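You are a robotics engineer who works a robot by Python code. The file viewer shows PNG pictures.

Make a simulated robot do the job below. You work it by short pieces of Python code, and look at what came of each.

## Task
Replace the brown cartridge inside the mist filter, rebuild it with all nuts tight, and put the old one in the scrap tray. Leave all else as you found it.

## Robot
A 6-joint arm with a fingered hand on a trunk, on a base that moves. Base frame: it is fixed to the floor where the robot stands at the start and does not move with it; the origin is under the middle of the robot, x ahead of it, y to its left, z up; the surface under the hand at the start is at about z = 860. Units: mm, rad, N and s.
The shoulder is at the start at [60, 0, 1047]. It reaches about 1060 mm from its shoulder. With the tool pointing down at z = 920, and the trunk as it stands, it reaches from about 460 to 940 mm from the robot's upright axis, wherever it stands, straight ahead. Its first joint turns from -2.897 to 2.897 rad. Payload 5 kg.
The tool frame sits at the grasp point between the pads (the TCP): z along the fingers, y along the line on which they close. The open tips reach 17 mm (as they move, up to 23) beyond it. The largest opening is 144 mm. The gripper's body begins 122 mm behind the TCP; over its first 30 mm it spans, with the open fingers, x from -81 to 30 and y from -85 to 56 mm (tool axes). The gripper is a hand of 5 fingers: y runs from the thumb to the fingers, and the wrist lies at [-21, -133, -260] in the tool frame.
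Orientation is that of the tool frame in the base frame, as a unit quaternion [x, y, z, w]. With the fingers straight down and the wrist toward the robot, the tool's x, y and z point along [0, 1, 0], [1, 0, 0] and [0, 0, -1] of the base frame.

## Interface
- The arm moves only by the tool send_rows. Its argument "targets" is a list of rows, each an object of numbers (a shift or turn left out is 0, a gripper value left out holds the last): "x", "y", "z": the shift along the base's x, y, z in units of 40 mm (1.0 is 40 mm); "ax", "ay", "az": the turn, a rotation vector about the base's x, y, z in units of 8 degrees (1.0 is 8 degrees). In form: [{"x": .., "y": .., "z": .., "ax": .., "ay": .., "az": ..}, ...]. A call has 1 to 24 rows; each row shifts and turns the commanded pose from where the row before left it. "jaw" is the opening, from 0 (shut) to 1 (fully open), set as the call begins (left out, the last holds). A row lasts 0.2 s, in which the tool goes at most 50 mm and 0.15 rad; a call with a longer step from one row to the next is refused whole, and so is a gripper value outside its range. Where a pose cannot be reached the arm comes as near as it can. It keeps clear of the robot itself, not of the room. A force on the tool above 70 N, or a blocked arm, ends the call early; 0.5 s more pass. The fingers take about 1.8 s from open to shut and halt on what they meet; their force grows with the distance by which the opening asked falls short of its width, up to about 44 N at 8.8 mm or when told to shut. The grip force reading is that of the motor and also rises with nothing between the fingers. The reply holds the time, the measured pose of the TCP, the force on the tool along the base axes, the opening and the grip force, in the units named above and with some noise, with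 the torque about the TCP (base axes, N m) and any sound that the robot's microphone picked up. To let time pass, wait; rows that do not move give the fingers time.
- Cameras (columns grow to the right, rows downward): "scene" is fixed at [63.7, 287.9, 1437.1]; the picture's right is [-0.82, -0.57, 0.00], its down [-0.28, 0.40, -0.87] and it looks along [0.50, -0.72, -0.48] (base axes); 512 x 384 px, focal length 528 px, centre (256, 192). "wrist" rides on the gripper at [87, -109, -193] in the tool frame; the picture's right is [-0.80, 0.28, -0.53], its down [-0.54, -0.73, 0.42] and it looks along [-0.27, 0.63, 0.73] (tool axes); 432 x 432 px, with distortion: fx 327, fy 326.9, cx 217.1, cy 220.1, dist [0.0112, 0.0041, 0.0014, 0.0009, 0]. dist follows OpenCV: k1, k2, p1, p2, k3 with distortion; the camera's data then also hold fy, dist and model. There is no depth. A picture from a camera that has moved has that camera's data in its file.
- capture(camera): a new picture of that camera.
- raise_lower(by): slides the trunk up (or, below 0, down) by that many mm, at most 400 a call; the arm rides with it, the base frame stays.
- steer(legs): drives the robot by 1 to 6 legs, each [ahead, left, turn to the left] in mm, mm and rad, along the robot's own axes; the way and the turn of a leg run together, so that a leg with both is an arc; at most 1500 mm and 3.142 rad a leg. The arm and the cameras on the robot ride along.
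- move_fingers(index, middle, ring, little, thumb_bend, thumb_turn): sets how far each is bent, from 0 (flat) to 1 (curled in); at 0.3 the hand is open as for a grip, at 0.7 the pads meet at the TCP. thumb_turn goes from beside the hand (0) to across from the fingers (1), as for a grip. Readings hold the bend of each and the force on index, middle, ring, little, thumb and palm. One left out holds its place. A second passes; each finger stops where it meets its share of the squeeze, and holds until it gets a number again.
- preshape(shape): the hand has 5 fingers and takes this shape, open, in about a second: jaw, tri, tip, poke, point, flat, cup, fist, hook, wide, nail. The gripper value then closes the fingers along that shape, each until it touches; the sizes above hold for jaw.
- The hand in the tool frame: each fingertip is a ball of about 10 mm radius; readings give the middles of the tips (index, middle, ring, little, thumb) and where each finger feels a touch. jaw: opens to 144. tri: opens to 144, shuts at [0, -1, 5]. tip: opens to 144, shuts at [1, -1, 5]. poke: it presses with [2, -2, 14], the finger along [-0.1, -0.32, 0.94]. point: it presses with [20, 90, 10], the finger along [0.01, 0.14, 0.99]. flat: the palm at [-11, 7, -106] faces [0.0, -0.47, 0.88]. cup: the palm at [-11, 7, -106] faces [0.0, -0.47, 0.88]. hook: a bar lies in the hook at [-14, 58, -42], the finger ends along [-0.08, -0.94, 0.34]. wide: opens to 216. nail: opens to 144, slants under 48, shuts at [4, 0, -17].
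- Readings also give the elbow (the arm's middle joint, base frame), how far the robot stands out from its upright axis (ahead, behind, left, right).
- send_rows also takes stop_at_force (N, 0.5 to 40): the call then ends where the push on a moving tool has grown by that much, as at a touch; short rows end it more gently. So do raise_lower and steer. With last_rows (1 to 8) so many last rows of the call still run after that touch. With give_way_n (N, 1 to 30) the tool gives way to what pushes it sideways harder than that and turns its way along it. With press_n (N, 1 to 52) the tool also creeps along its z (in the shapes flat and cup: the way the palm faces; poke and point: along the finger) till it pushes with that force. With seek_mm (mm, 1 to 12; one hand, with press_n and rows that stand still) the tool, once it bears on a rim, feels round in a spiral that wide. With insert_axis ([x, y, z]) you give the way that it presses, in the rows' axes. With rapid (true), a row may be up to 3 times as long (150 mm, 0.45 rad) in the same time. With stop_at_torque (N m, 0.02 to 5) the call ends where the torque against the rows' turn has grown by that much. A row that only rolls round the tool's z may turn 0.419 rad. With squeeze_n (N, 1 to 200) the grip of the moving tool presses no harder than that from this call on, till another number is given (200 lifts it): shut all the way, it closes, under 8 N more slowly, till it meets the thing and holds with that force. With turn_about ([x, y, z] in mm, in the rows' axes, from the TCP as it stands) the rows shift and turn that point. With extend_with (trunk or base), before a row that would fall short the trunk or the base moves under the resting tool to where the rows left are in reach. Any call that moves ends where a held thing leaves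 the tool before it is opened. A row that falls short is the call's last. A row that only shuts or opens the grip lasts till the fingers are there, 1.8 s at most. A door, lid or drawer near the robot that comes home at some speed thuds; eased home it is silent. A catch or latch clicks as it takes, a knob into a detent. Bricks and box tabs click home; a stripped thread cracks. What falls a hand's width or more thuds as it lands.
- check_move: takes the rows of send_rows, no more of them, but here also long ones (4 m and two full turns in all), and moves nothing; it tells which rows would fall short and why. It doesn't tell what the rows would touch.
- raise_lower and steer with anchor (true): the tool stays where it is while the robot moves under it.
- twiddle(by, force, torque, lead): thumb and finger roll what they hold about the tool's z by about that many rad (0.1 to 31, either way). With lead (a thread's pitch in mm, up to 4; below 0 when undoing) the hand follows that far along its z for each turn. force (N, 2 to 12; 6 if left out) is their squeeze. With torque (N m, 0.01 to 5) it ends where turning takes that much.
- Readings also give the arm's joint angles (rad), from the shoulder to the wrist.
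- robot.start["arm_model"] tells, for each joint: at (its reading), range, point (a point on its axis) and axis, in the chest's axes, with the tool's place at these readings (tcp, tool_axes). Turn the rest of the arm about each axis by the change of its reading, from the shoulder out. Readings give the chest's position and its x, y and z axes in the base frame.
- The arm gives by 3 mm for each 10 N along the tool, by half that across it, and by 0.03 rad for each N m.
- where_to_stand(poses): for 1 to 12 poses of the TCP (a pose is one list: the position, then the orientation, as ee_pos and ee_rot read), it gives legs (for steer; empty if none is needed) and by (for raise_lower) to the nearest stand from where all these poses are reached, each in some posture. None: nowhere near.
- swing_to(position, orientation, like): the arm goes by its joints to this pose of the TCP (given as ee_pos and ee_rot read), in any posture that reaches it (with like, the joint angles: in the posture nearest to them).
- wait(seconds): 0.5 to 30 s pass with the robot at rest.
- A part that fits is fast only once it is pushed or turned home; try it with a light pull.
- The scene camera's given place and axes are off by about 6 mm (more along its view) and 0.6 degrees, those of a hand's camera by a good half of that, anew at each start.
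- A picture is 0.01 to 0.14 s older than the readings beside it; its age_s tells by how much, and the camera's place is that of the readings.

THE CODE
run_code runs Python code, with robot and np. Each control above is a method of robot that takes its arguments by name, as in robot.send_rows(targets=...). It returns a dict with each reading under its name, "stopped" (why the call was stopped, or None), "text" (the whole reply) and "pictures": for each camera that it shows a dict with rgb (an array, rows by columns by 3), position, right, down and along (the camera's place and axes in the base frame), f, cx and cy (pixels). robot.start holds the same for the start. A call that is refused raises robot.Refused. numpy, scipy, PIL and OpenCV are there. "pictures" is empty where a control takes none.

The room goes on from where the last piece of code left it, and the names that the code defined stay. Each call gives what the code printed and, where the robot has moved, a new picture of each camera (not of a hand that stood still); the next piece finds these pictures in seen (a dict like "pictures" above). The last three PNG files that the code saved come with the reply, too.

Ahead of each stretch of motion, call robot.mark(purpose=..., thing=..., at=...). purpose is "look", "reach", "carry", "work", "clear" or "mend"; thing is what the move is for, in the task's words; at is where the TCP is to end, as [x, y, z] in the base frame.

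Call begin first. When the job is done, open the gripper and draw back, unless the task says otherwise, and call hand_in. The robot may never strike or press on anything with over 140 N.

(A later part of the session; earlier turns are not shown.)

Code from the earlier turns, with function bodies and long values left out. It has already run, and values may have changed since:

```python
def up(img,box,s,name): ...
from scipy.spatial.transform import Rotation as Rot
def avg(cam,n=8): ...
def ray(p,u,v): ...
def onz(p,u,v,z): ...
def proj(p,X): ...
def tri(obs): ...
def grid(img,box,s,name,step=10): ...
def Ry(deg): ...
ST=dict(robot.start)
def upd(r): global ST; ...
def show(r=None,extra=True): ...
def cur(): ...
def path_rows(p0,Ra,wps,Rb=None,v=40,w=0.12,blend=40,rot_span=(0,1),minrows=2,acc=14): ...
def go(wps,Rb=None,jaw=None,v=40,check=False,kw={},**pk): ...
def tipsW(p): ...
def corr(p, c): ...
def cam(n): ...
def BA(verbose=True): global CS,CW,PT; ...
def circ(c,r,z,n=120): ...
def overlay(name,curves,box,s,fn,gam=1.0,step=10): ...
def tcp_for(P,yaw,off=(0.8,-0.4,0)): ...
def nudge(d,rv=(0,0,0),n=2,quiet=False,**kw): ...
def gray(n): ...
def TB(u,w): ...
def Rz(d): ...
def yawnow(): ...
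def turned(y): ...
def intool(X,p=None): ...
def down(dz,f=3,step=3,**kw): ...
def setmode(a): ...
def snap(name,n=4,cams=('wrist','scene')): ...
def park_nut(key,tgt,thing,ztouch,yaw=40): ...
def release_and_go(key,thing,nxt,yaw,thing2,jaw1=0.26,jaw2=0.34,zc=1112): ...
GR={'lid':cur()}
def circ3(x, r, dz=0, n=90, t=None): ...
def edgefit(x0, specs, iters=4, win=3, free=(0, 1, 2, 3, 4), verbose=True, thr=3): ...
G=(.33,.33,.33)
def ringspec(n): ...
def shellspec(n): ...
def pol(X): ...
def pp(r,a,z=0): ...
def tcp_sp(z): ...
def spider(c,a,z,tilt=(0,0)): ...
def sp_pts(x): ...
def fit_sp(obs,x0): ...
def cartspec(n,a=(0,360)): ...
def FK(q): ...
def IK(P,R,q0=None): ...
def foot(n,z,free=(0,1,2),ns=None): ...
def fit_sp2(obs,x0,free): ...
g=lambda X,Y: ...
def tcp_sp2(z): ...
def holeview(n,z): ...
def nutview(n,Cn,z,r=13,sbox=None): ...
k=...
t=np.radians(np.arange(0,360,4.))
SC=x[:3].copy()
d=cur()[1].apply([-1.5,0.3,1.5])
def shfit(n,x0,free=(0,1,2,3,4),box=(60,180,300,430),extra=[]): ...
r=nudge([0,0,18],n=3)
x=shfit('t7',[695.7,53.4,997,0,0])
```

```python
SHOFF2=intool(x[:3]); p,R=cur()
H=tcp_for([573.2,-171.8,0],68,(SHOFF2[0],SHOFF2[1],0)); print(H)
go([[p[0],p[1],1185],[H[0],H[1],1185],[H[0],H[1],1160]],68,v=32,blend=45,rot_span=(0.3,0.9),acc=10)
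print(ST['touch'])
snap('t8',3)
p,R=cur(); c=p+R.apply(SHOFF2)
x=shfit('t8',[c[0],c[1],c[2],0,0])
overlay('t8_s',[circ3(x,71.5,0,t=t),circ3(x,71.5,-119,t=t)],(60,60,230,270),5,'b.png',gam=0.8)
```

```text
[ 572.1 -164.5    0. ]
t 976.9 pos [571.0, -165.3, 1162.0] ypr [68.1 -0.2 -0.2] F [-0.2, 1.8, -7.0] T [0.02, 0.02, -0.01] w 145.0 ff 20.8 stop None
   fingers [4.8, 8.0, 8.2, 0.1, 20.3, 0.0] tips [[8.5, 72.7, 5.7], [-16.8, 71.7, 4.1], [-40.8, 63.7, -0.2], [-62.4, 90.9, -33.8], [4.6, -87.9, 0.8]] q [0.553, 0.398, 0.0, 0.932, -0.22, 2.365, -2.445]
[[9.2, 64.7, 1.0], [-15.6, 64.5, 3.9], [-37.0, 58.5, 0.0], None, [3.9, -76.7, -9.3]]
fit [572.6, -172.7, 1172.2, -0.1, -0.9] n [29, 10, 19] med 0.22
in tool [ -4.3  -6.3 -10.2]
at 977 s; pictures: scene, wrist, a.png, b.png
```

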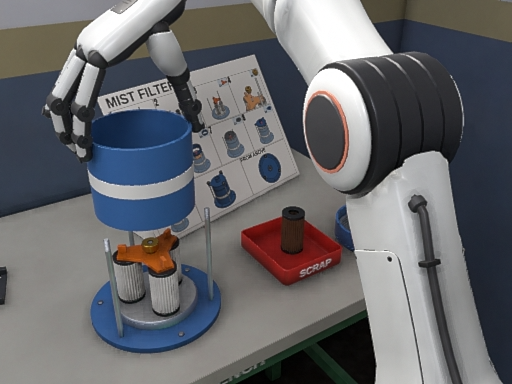

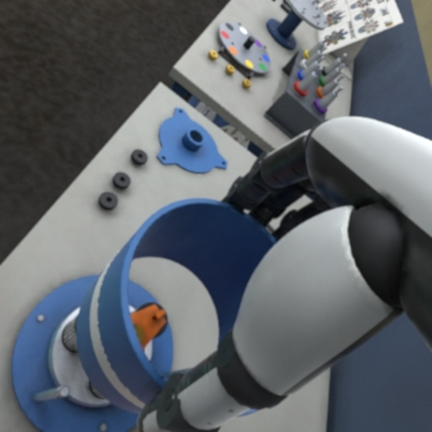

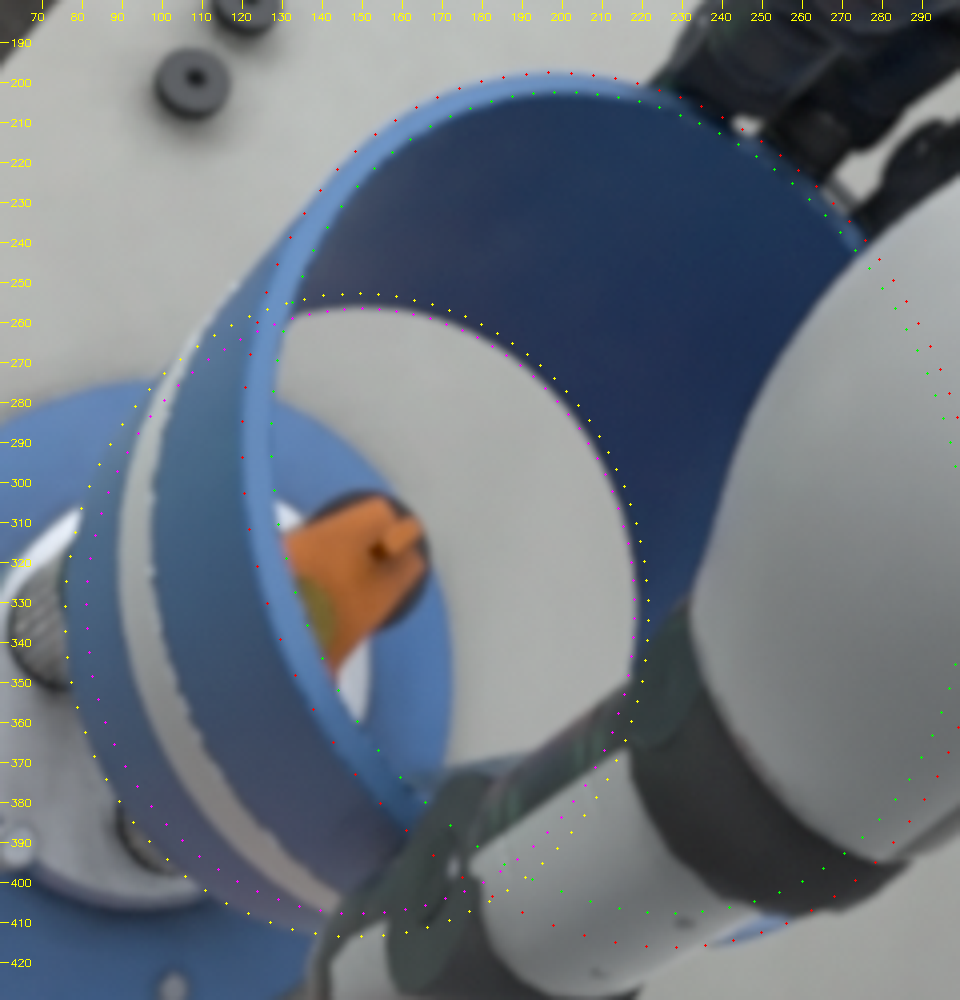

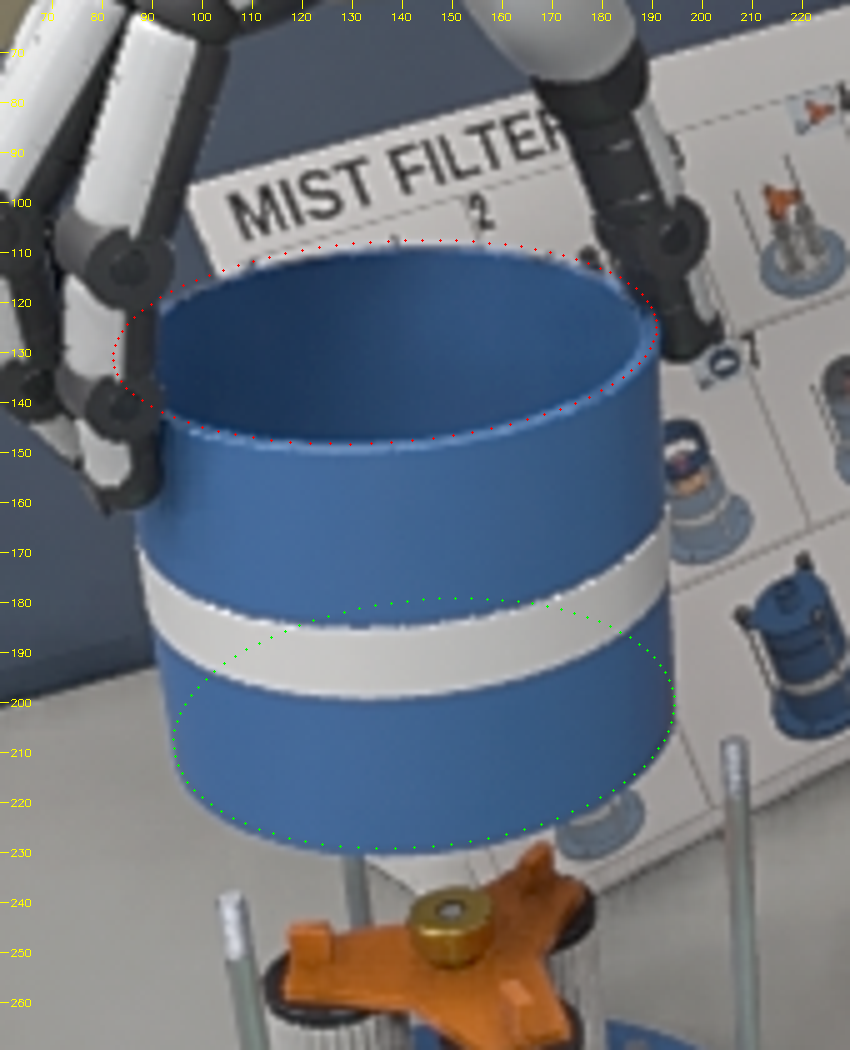

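```python
p,R=cur()
Rb=Rot.from_rotvec(np.radians([0.1,0.7,0]))*R
H=np.array([573.2,-171.8,1012.0])-Rb.apply(SHOFF2+np.array([-0.3,0,0.4])); print(H)
go([H],Rb,v=16,acc=8,rot_span=(0,0.3))
snap('t9',3)
p,R=cur(); c=p+R.apply(SHOFF2)
x=shfit('t9',[c[0],c[1],c[2],0,0],extra=[('t9_s',71.5,0,(-100,10),1,G),('t9_s',71.5,0,(130,200),-1,G)])
bc=circ3(x,0,-119,t=np.array([0.]))[0]; print('bottom',bc)
overlay('t9_s',[circ3(x,71.5,0,t=t),circ3(x,71.5,-119,t=t),circ(np.array([573.2,-171.8]),65.5,884,60),circ(np.array([573.2,-171.8]),65.5,870,60)],(70,190,230,360),6,'b.png',gam=0.8)
```

```text
[ 571.7 -164.4 1001.6]
t 979.9 pos [573.9, -162.3, 999.7] ypr [67.9  0.5  0.1] F [1.3, 0.7, -6.6] T [0.04, 0.02, -0.02] w 145.0 ff 20.1 stop None
   fingers [4.7, 8.0, 8.2, 0.0, 19.9, 0.1] tips [[8.5, 72.7, 5.7], [-16.8, 71.7, 4.1], [-40.8, 63.7, -0.2], [-62.4, 90.9, -33.8], [4.6, -87.9, 0.8]] q [0.548, 0.339, 0.0, 1.414, 0.049, 1.848, -2.391]
fit [575.1, -168.8, 1008.4, 0.2, -0.5] n [33, 6, 3, 26, 18] med 0.39
in tool [-3.5 -5.6 -8.7]
bottom [ 576.2 -168.5  889.4]
at 980 s; pictures: scene, wrist, a.png, b.png
```

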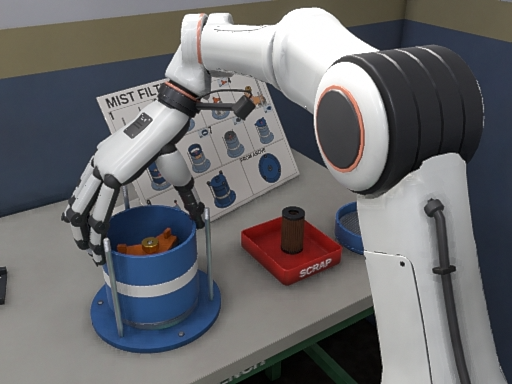

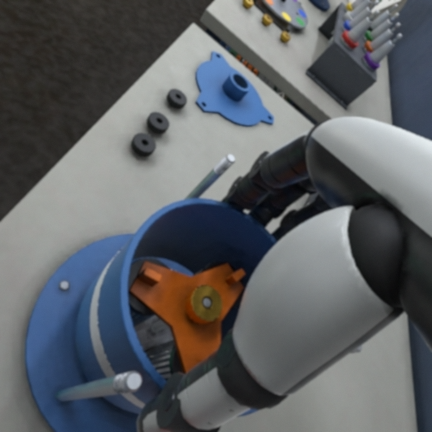

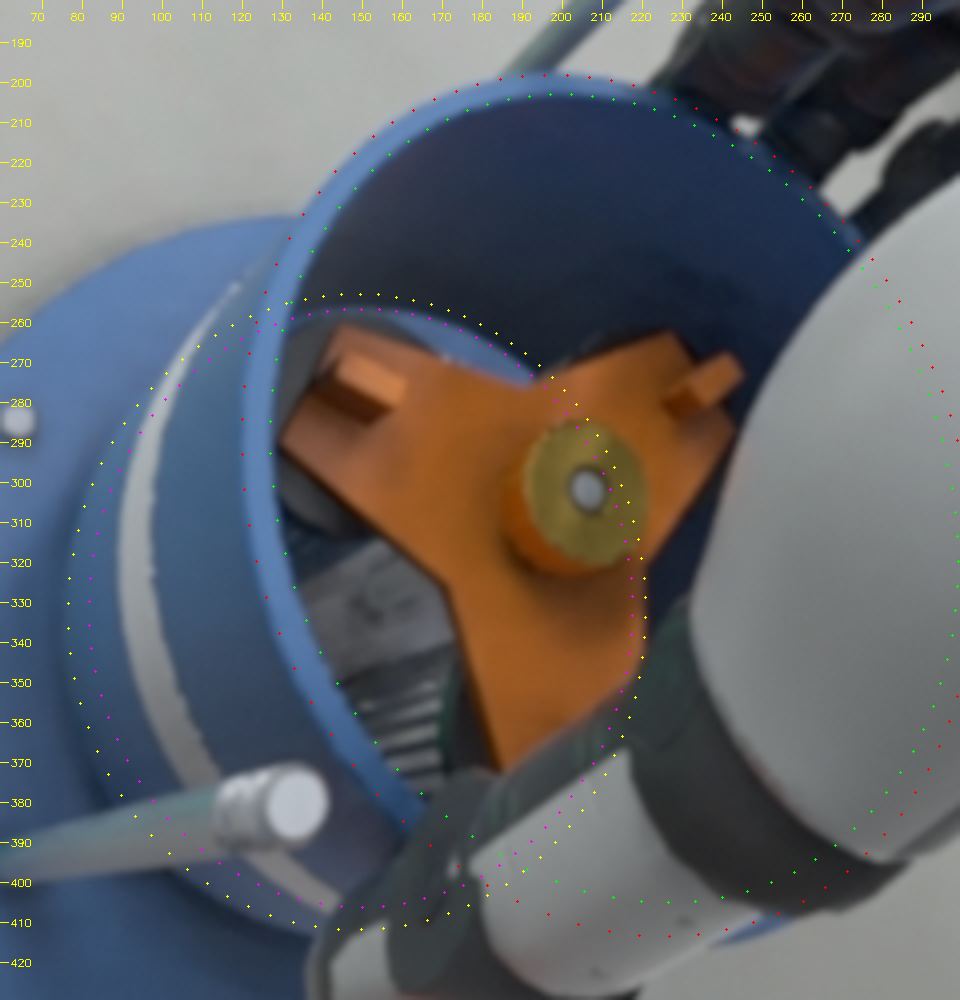

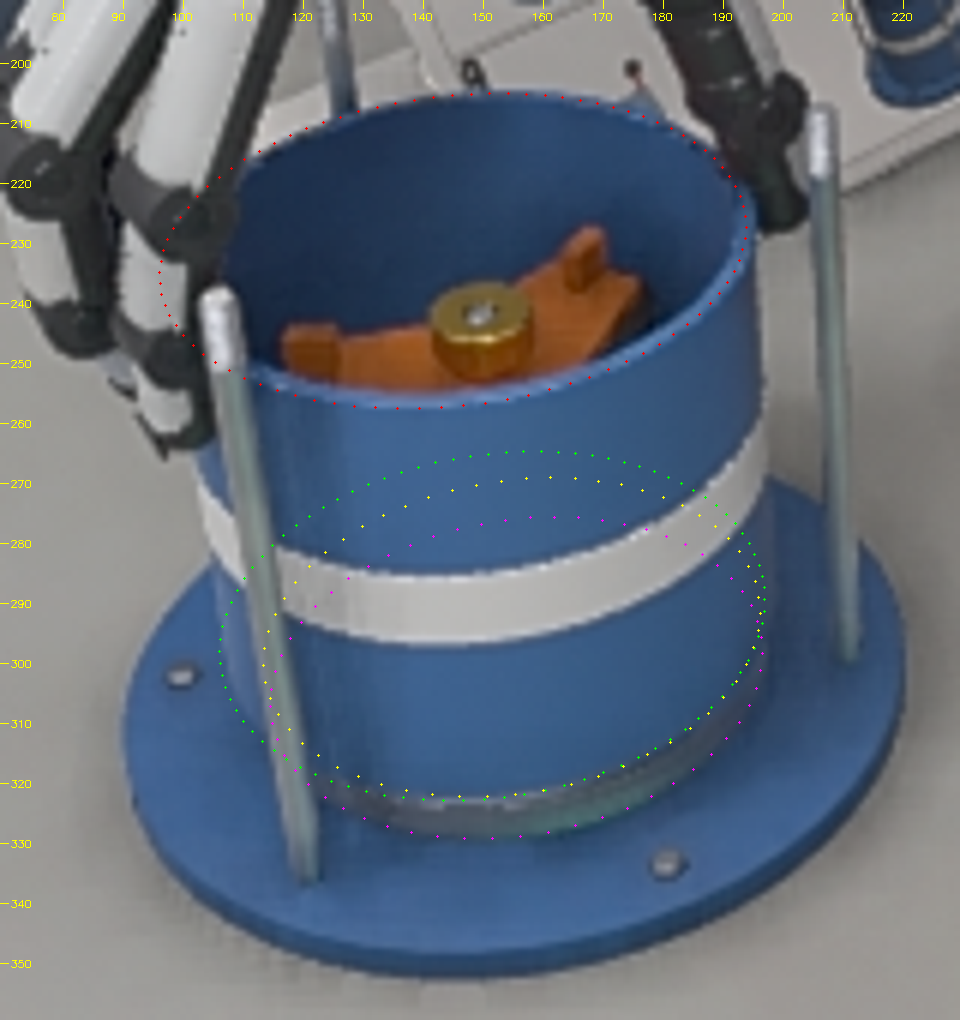

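```python
r=nudge([-1.7,-1.7,-0.5],n=2)
snap('t10',3)
def shcheck(n):
    p,R=cur(); c=p+R.apply(SHOFF2)
    x=shfit(n,[c[0],c[1],c[2],0,0],extra=[(n+'_s',71.5,0,(-100,10),1,G),(n+'_s',71.5,0,(130,200),-1,G)])
    bc=circ3(x,0,-119,t=np.array([0.]))[0]; print('bottom',bc)
    overlay(n+'_s',[circ3(x,71.5,0,t=t),circ3(x,71.5,-119,t=t),circ(np.array([573.2,-171.8]),65.5,884,60),circ(np.array([573.2,-171.8]),65.5,870,60)],(70,190,230,360),6,'b.png',gam=0.8)
    return x
x=shcheck('t10')
```

```text
t 980.6 pos [570.8, -166.5, 1000.5] ypr [67.9  0.4  0.2] F [-0.3, -0.6, -6.6] T [0.04, 0.02, 0.0] w 144.9 ff 20.2 stop None
   fingers [4.6, 8.0, 8.2, 0.0, 19.9, 0.0] tips [[8.5, 72.7, 5.7], [-16.8, 71.7, 4.1], [-40.8, 63.7, -0.2], [-62.4, 90.9, -33.8], [4.6, -87.9, 0.8]] q [0.553, 0.339, 0.0, 1.414, 0.047, 1.854, -2.396]
fit [572.9, -172.8, 1008.5, 0.2, -0.6] n [33, 6, 2, 26, 18] med 0.2
in tool [-4.3 -5.1 -8.1]
bottom [ 574.1 -172.3  889.5]
at 981 s; pictures: scene, wrist, a.png, b.png
```

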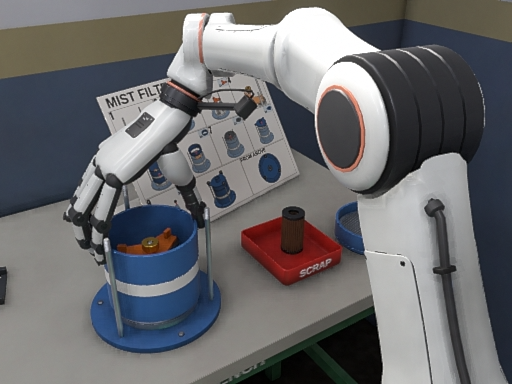

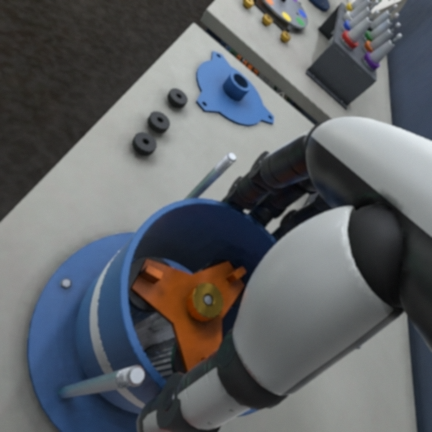

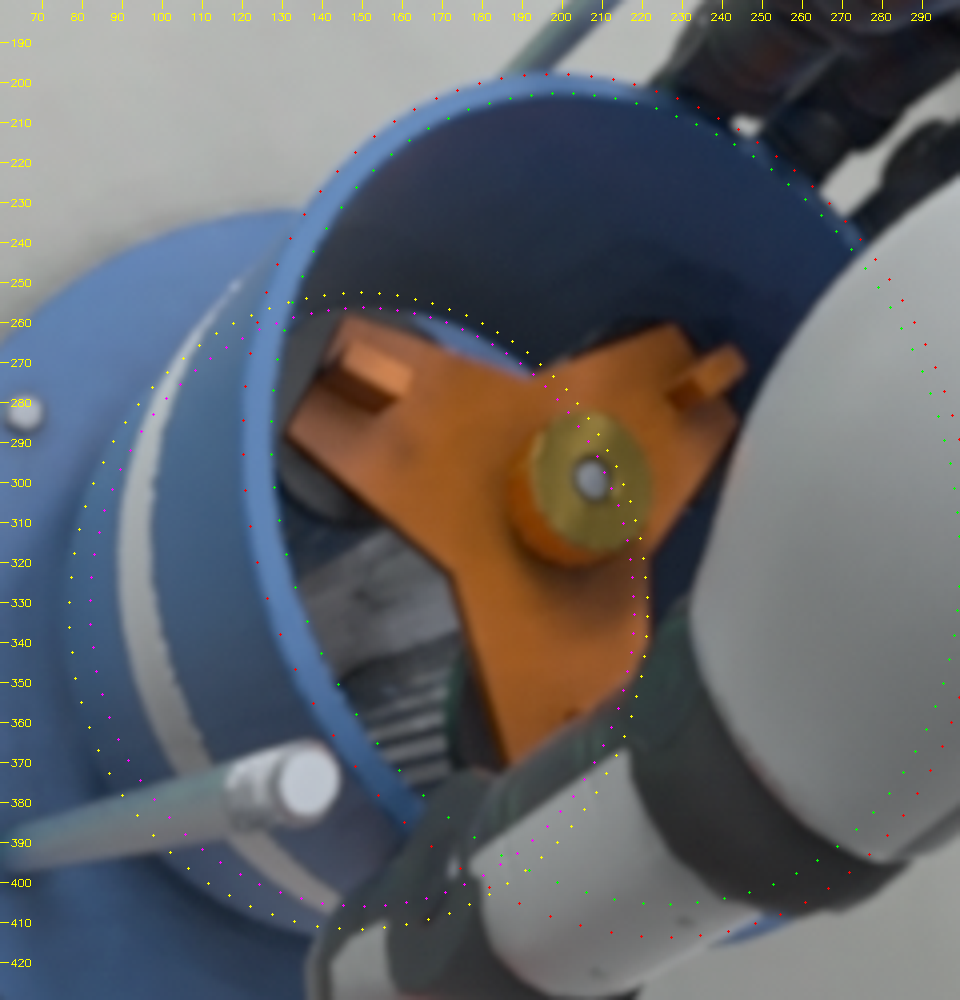

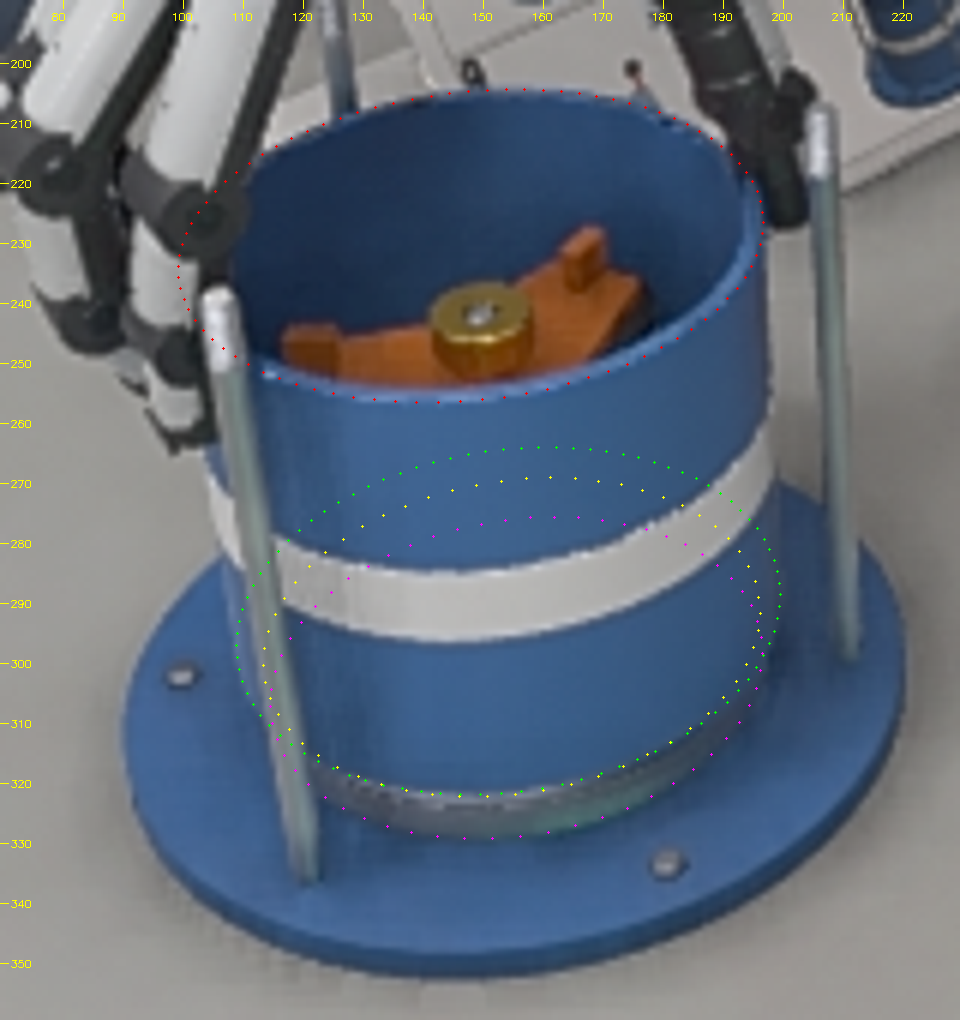

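```python
r=nudge([-0.3,0,-25],n=10,stop_at_force=6)
snap('t11',3)
x=shcheck('t11')
```

```text
t 983.2 pos [570.9, -164.5, 979.8] ypr [67.9  0.5 -0.1] F [0.5, 0.1, -5.2] T [-0.09, 0.05, -0.03] w 144.9 ff 20.8 stop stopped in row 10: the force on the tool changed by as much as was asked; the commanded pose now lies on the row's line, as far along as the tool got
   fingers [4.8, 8.2, 8.3, 0.1, 20.5, 0.0] tips [[8.5, 72.7, 5.7], [-16.8, 71.7, 4.1], [-40.8, 63.7, -0.2], [-62.4, 90.9, -33.8], [4.6, -87.9, 0.8]] q [0.548, 0.344, 0.0, 1.452, 0.07, 1.799, -2.395]
fit [573.2, -170.9, 989.3, -0.2, -0.0] n [33, 6, 9, 27, 18] med 0.31
in tool [-4.5 -5.1 -9.5]
bottom [ 573.2 -171.3  870.3]
at 983 s; pictures: scene, wrist, a.png, b.png
```

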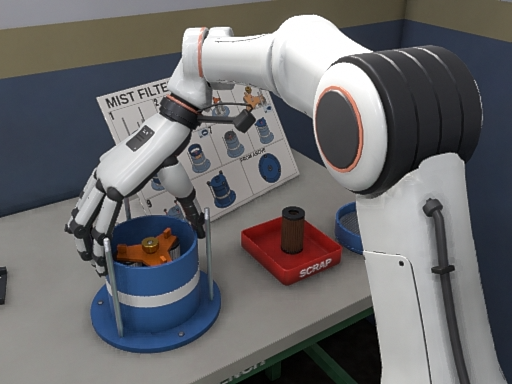

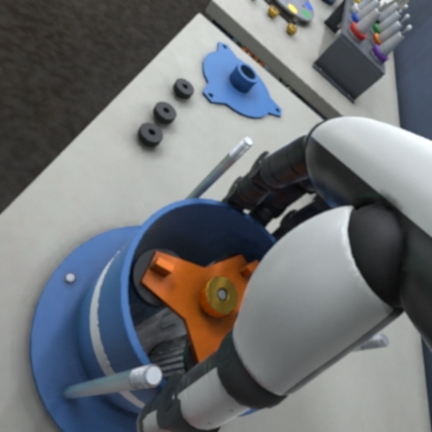

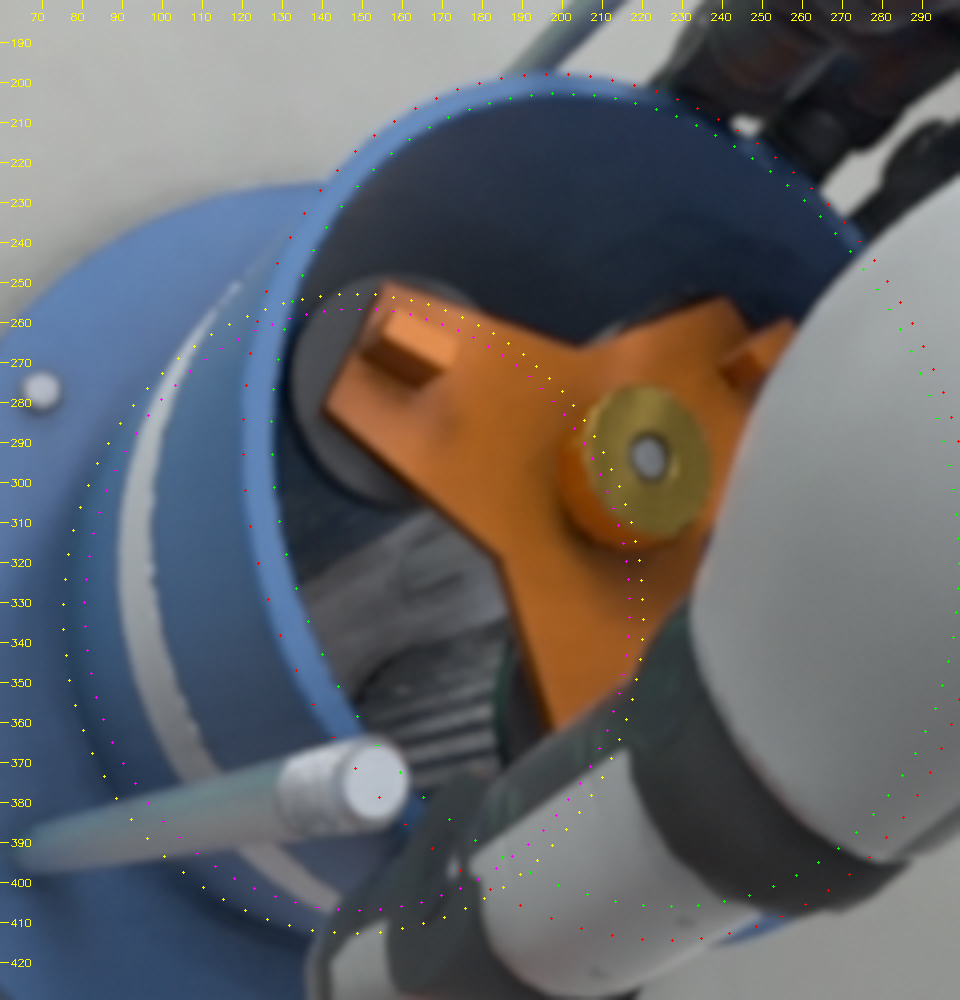

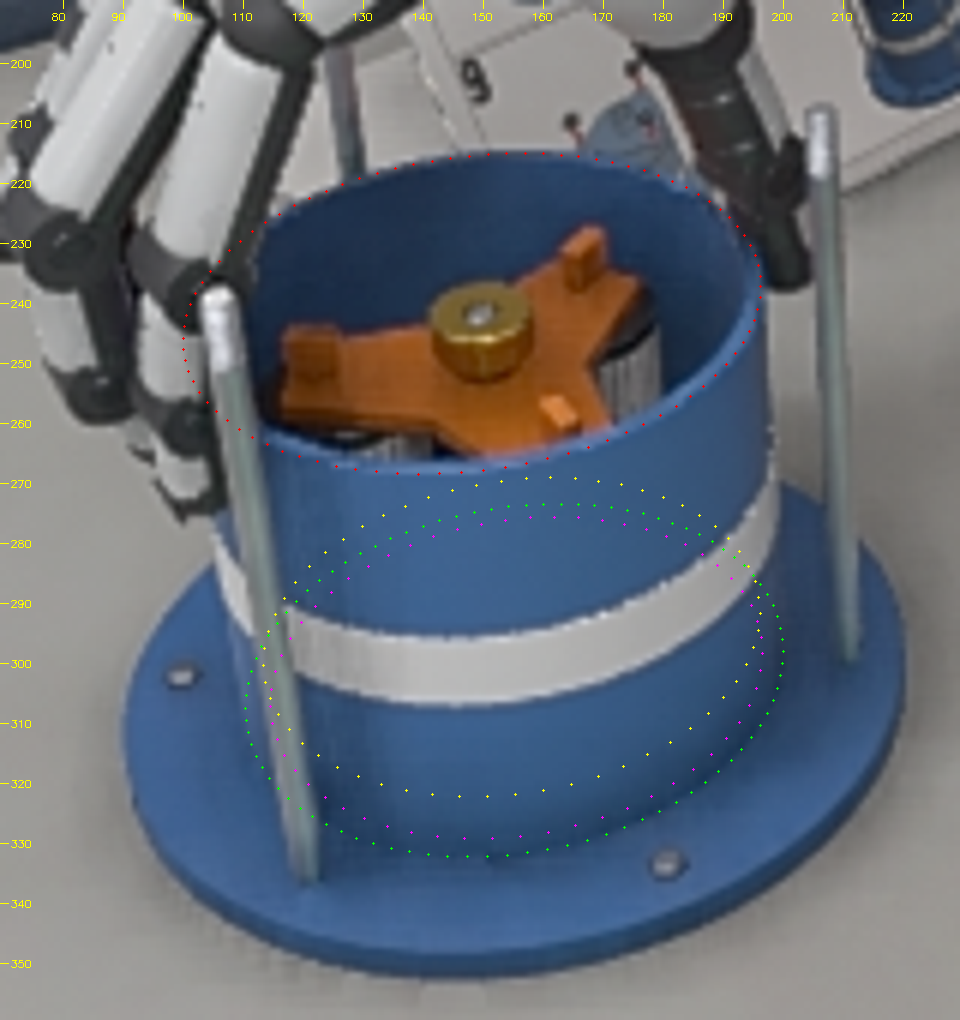

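```python
print(ST['bend'])
nudge([0,0,-1.0],n=1)
p,R=cur(); GR['shell_back']=(p,R)
robot.mark(purpose='clear',thing='filter shell',at=[float(p[0]),float(p[1]),1100.0])
r=upd(robot.move_fingers(index=0.23,middle=0.24,ring=0.25,thumb_bend=0.21)); show(r); print(r['bend'])
```

```text
[0.35, 0.36, 0.4, 0.2, 0.34, 0.96]
t 983.4 pos [570.8, -164.4, 979.7] ypr [67.9  0.5 -0.1] F [-0.5, -0.2, -3.4] T [-0.12, 0.12, -0.03] w 144.9 ff 21.1 stop None
   fingers [4.8, 8.1, 8.6, 0.0, 20.5, 0.0] tips [[8.5, 72.7, 5.7], [-16.8, 73.2, 4.2], [-40.8, 63.7, -0.2], [-62.4, 90.9, -33.8], [4.6, -87.9, 0.8]] q [0.548, 0.344, 0.0, 1.454, 0.07, 1.799, -2.395]
t 984.7 pos [570.3, -162.9, 979.8] ypr [67.9  0.3  0.1] F [-0.5, 0.0, 0.2] T [0.02, -0.02, -0.01] w 171.3 ff 0.1 stop None
   fingers [0.1, 0.1, 0.0, 0.0, 0.0, 0.1] tips [[11.2, 93.0, -0.4], [-16.3, 96.3, 4.2], [-39.7, 89.5, -1.8], [-62.4, 90.9, -33.8], [-1.8, -92.7, -0.8]] q [0.552, 0.344, 0.0, 1.456, 0.075, 1.798, -2.398]
[0.25, 0.24, 0.27, 0.2, 0.23, 0.98]
at 985 s; pictures: scene, wrist
```

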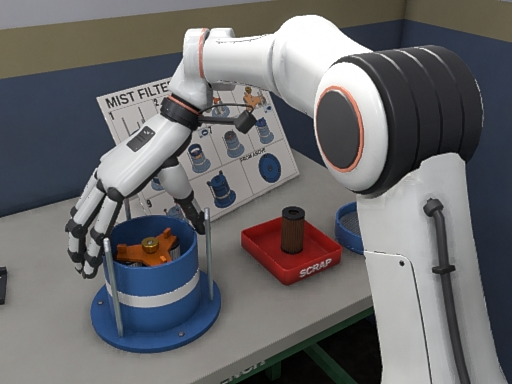

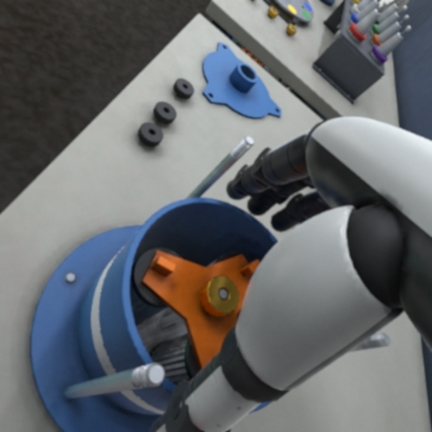

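```python
p,R=cur()
H=tcp_for([368,-555,955],-10,(-7.5,-1.5,0)); print(H)
robot.mark(purpose='reach',thing='top ring with mesh disc',at=[float(H[0]),float(H[1]),891.0])
d=R.apply([0,-1.5,0])
go([[p[0]+d[0],p[1]+d[1],1125],[H[0],H[1],1090],H],-10,blend=55,rot_span=(0.2,0.9))
snap('t12',3)
x1=np.array([368,-555,901.5,0,0])
x=edgefit(x1,[('t12_w',67.3,0,(20,130),1,G),('t12_w',71.5,0,(-10,190),1,G)],free=(0,1),win=5)
overlay('t12_w',[circ3(x,71.5,0,t=t),circ3(x,67.3,0,t=t),circ3(x,71.5,-36,t=t),[[x[0],x[1],897]]],(55,220,275,430),5,'a.png',gam=0.8)
```

```text
[ 370.8 -547.9  955. ]
t 989.8 pos [371.9, -546.8, 953.6] ypr [-10.   -0.    0.2] F [-0.6, 1.4, 0.3] T [-0.01, 0.0, 0.01] w 175.0 ff 0.0 stop None
   fingers [0.0, 0.0, 0.0, 0.0, 0.0, 0.0] tips [[10.4, 97.0, -1.4], [-16.3, 96.7, 2.4], [-40.4, 93.1, -2.2], [-61.1, 91.1, -34.5], [-1.8, -92.7, -0.8]] q [1.257, 0.38, 0.0, 1.47, 0.312, 1.244, -1.691]
fit [364.9, -559.8, 901.5, 0.0, 0.0] n [11, 23] med 0.36
at 990 s; pictures: scene, wrist, a.png
```

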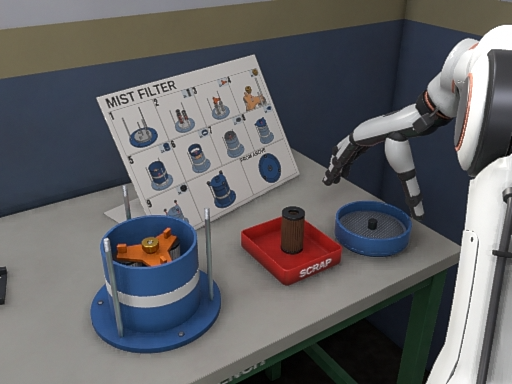

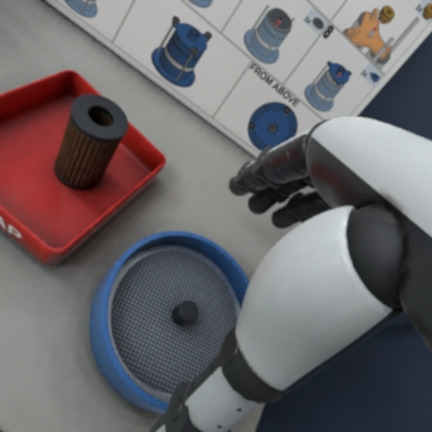

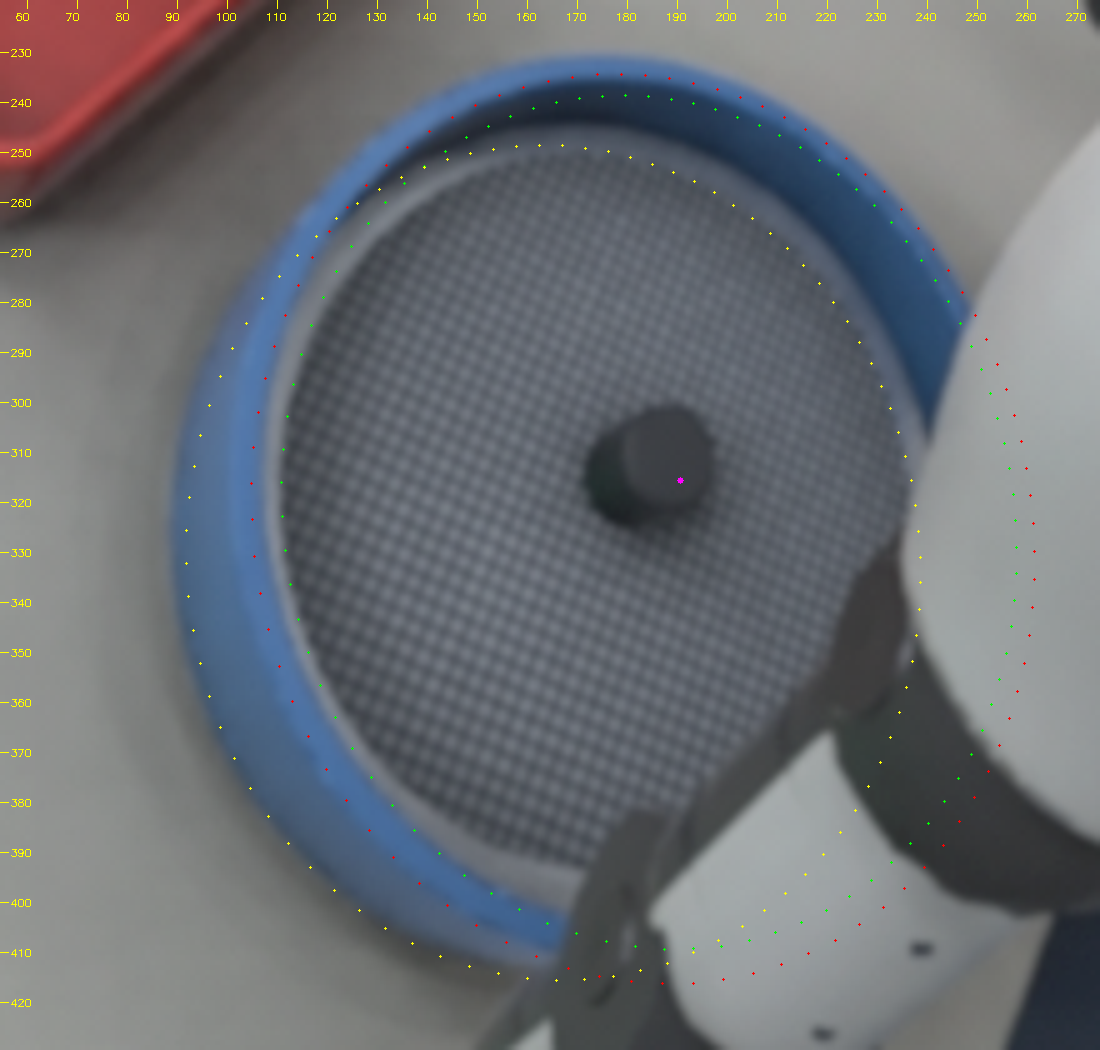

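```python
k=onz(cam('t12_w'),(188.5,310.3),897); print(k)
k=np.array(k).ravel()
x=edgefit([k[0],k[1],901.5,0,0],[('t12_w',67.3,0,(-40,50),1,G),('t12_w',67.3,0,(75,150),-1,G),('t12_w',71.5,0,(-40,30),1,G),('t12_w',71.5,-36,(60,150),1,G)],free=(0,1,2),win=2)
overlay('t12_w',[circ3(x,71.5,0,t=t),circ3(x,67.3,0,t=t),circ3(x,71.5,-36,t=t),[[x[0],x[1],x[2]-4.5]]],(55,220,275,430),5,'a.png',gam=0.8)
```

```text
Traceback (most recent call last):
  File "code120", line 1, in <module>
    k=onz(cam('t12_w'),(188.5,310.3),897); print(k)
TypeError: onz() missing 1 required positional argument: 'z'
at 990 s; pictures: none, as the robot has not moved
```

```python
k=onz(cam('t12_w'),188.5,310.3,897); print(k)
k=np.array(k).ravel()
x=edgefit([k[0],k[1],901.5,0,0],[('t12_w',67.3,0,(-40,50),1,G),('t12_w',67.3,0,(75,150),-1,G),('t12_w',71.5,0,(-40,30),1,G),('t12_w',71.5,-36,(60,150),1,G)],free=(0,1,2),win=2)
overlay('t12_w',[circ3(x,71.5,0,t=t),circ3(x,67.3,0,t=t),circ3(x,71.5,-36,t=t),[[x[0],x[1],x[2]-4.5]]],(55,220,275,430),5,'a.png',gam=0.8)
```

```text
[ 368.5 -556.9  897. ]
fit [366.5, -556.2, 902.7, 0.0, 0.0] n [23, 16, 18, 13] med 0.2
at 990 s; pictures: a.png
```

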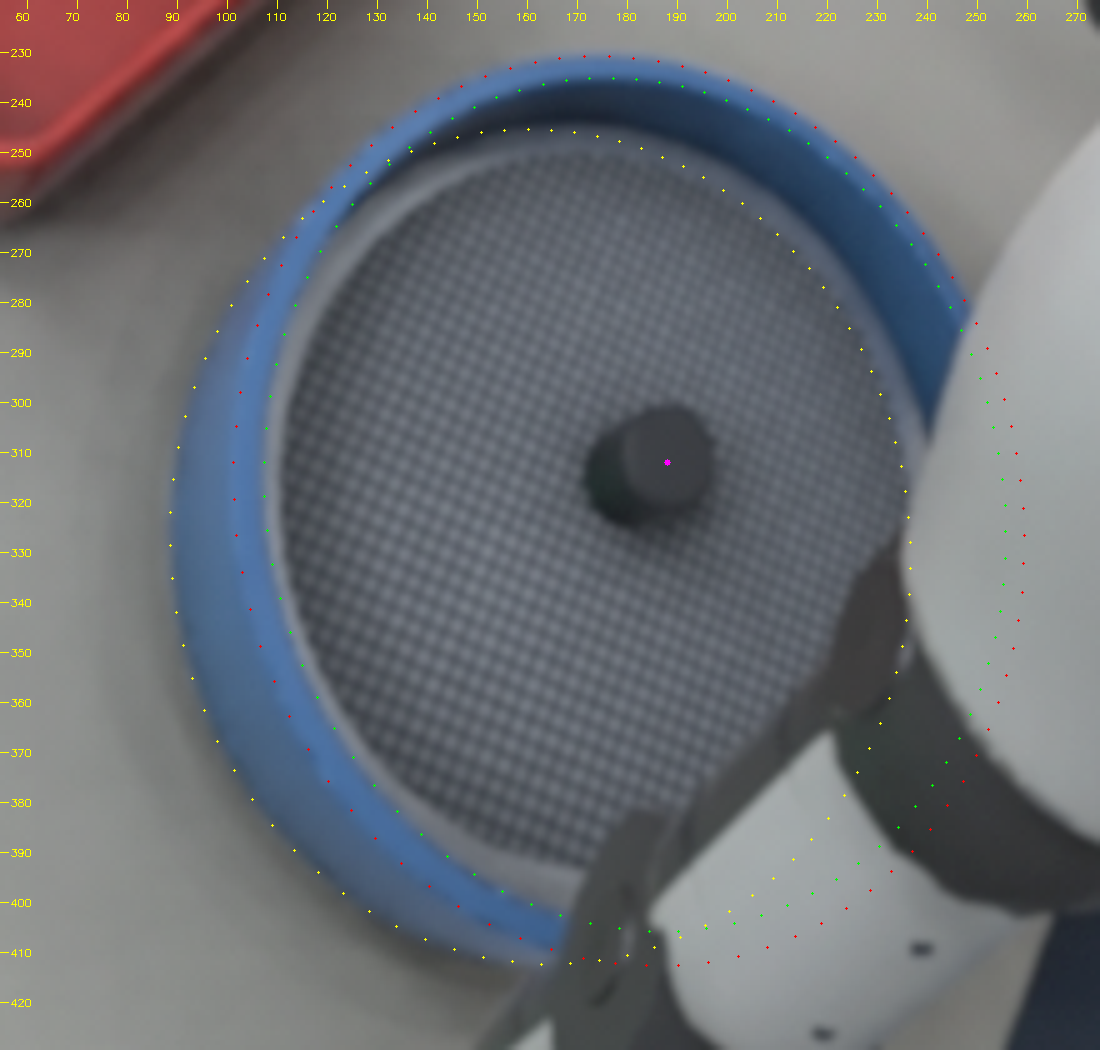

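```python
RC=np.array([367.0,-556.4,902.0])
H=tcp_for([RC[0],RC[1],890.0],-10,(-6.5,-1.0,0)); print(H)
go([H+np.array([0.4,0.4,-0.5])],-10,jaw=0.77,v=22,kw=dict(squeeze_n=22))
print(intool(RC))
```

```text
[ 369.1 -550.2  890. ]
t 991.2 pos [368.8, -551.2, 890.3] ypr [-10.   -0.    0.2] F [0.2, 0.0, 1.0] T [-0.01, -0.01, 0.01] w 166.5 ff 0.1 stop None
   fingers [0.1, 0.0, 0.0, 0.1, 0.0, 0.0] tips [[8.8, 92.6, -2.1], [-15.6, 92.8, -1.0], [-39.2, 94.3, -7.1], [-61.0, 88.3, -32.0], [-0.1, -94.8, -4.7]] q [1.265, 0.433, 0.0, 1.553, 0.407, 1.122, -1.758]
[ -5.4  -0.9 -11.7]
at 991 s; pictures: scene, wrist
```

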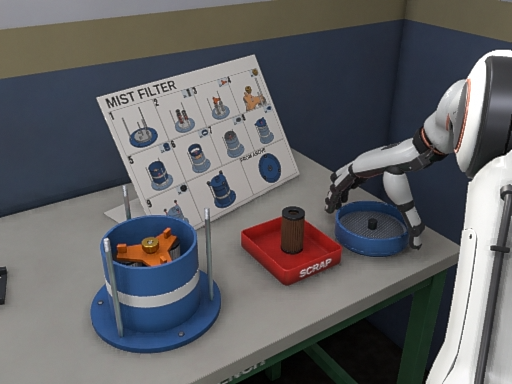

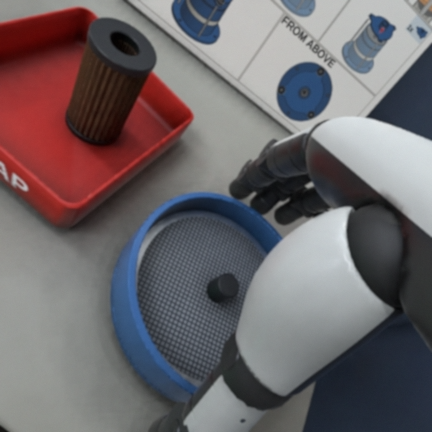

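```python
r=upd(robot.move_fingers(index=0.43,middle=0.43,ring=0.45,thumb_bend=0.5)); show(r); print(r['touch'],r['bend'])
snap('t13',3)
def rgfit(n,x0,free=(0,1,2,3,4),extra=[],box=(90,180,300,420)):
    y=yawnow()+10
    x=edgefit(x0,[(n+'_w',67.3,0,(-30+y,45+y),1,G),(n+'_w',67.3,0,(75+y,150+y),-1,G),(n+'_w',71.5,0,(-5+y,30+y),1,G),(n+'_w',71.5,-36,(70+y,150+y),1,G)]+extra,free=free,win=3)
    overlay(n+'_w',[circ3(x,71.5,0,t=t),circ3(x,67.3,0,t=t),circ3(x,71.5,-36,t=t),circ3(x,0,-4.5,t=t[:1])],box,4,'a.png',gam=0.8)
    print('in tool',intool(x[:3])); return x
x=rgfit('t13',[366,-556,902,0,0])
```

```text
t 992.5 pos [367.9, -552.8, 891.5] ypr [-10.   0.  -0.] F [1.0, -1.3, 2.0] T [0.02, 0.02, 0.08] w 144.0 ff 21.5 stop None
   fingers [6.9, 7.2, 7.4, 0.0, 20.1, 0.1] tips [[9.3, 71.3, 4.5], [-16.4, 71.9, 3.2], [-40.3, 63.6, 0.2], [-61.0, 88.3, -32.0], [5.7, -87.5, 1.6]] q [1.265, 0.433, 0.0, 1.55, 0.408, 1.124, -1.761]
[[8.3, 65.7, 4.3], [-15.5, 64.7, 2.6], [-37.6, 57.6, 0.3], None, [4.4, -75.7, -10.6]] [0.36, 0.36, 0.4, 0.22, 0.34, 0.96]
fit [359.7, -552.7, 914.6, 1.1, 3.9] n [10, 11, 1, 7] med 0.29
in tool [ -1.3  -8.1 -23.1]
at 992 s; pictures: scene, wrist, a.png
```

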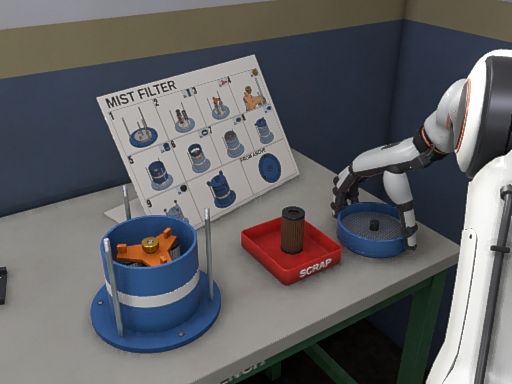

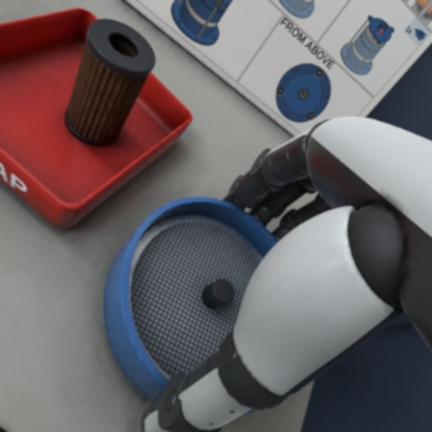

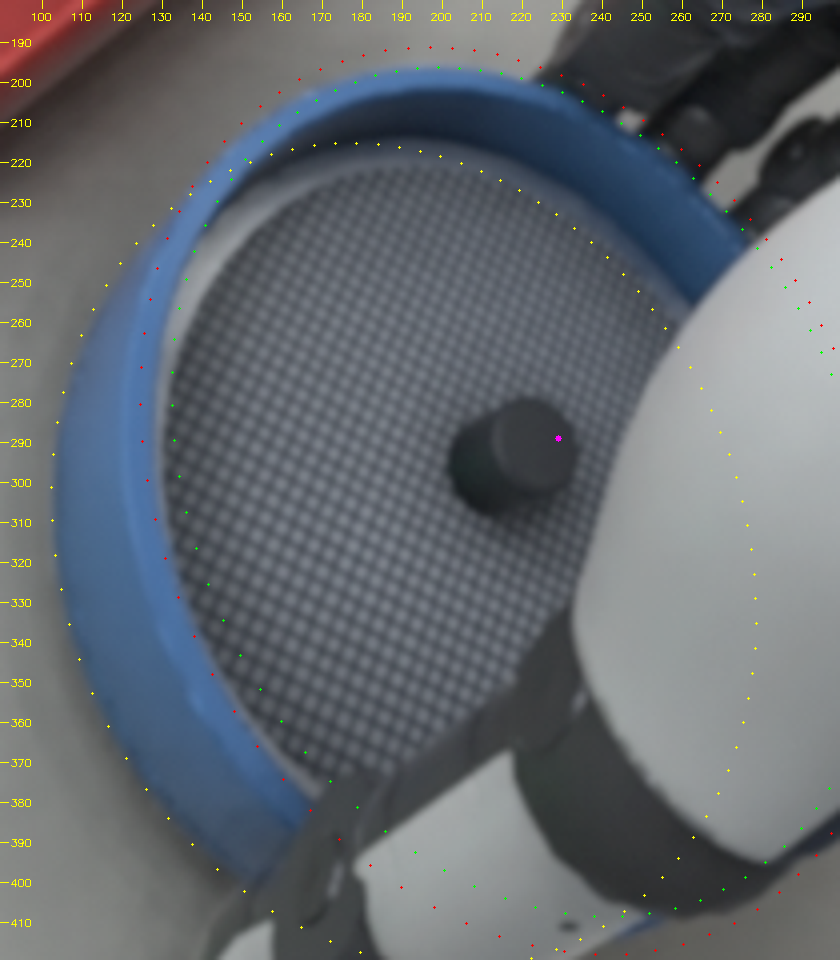

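```python
p,R=cur(); c=p+R.apply([-4,-6,-10.8]); x=rgfit('t13',[c[0],c[1],c[2],0,0])
robot.mark(purpose='carry',thing='top ring with mesh disc',at=[571.0,-165.0,1015.0])
r=nudge([0,0,18],n=3); print(r['touch'])
snap('t14',3)
p,R=cur(); c=p+R.apply([-4,-6,-10.8]); x=rgfit('t14',[c[0],c[1],c[2],0,0])
```

```text
fit [361.7, -555.3, 901.1, 0.9, -0.8] n [12, 9, 5, 12] med 0.17
in tool [-3.5 -5.6 -9.6]
t 993.5 pos [369.2, -552.3, 908.8] ypr [-10.   -0.    0.2] F [-0.1, 0.0, -4.4] T [0.01, -0.02, 0.01] w 144.5 ff 18.4 stop None
   fingers [6.0, 6.2, 6.7, 0.0, 17.9, 0.0] tips [[8.9, 70.8, 3.9], [-16.5, 71.6, 2.4], [-39.7, 63.1, -0.3], [-61.0, 88.3, -32.0], [4.4, -89.2, 1.3]] q [1.264, 0.417, 0.0, 1.529, 0.379, 1.157, -1.738]
[[7.9, 62.8, 3.7], [-14.7, 62.0, 3.9], [-37.0, 56.2, 0.2], None, [2.5, -77.9, -11.1]]
fit [361.9, -554.4, 921.7, -0.3, 3.9] n [19, 10, 4, 2] med 0.17
in tool [ -3.3  -6.9 -12.9]
at 994 s; pictures: scene, wrist, a.png
```

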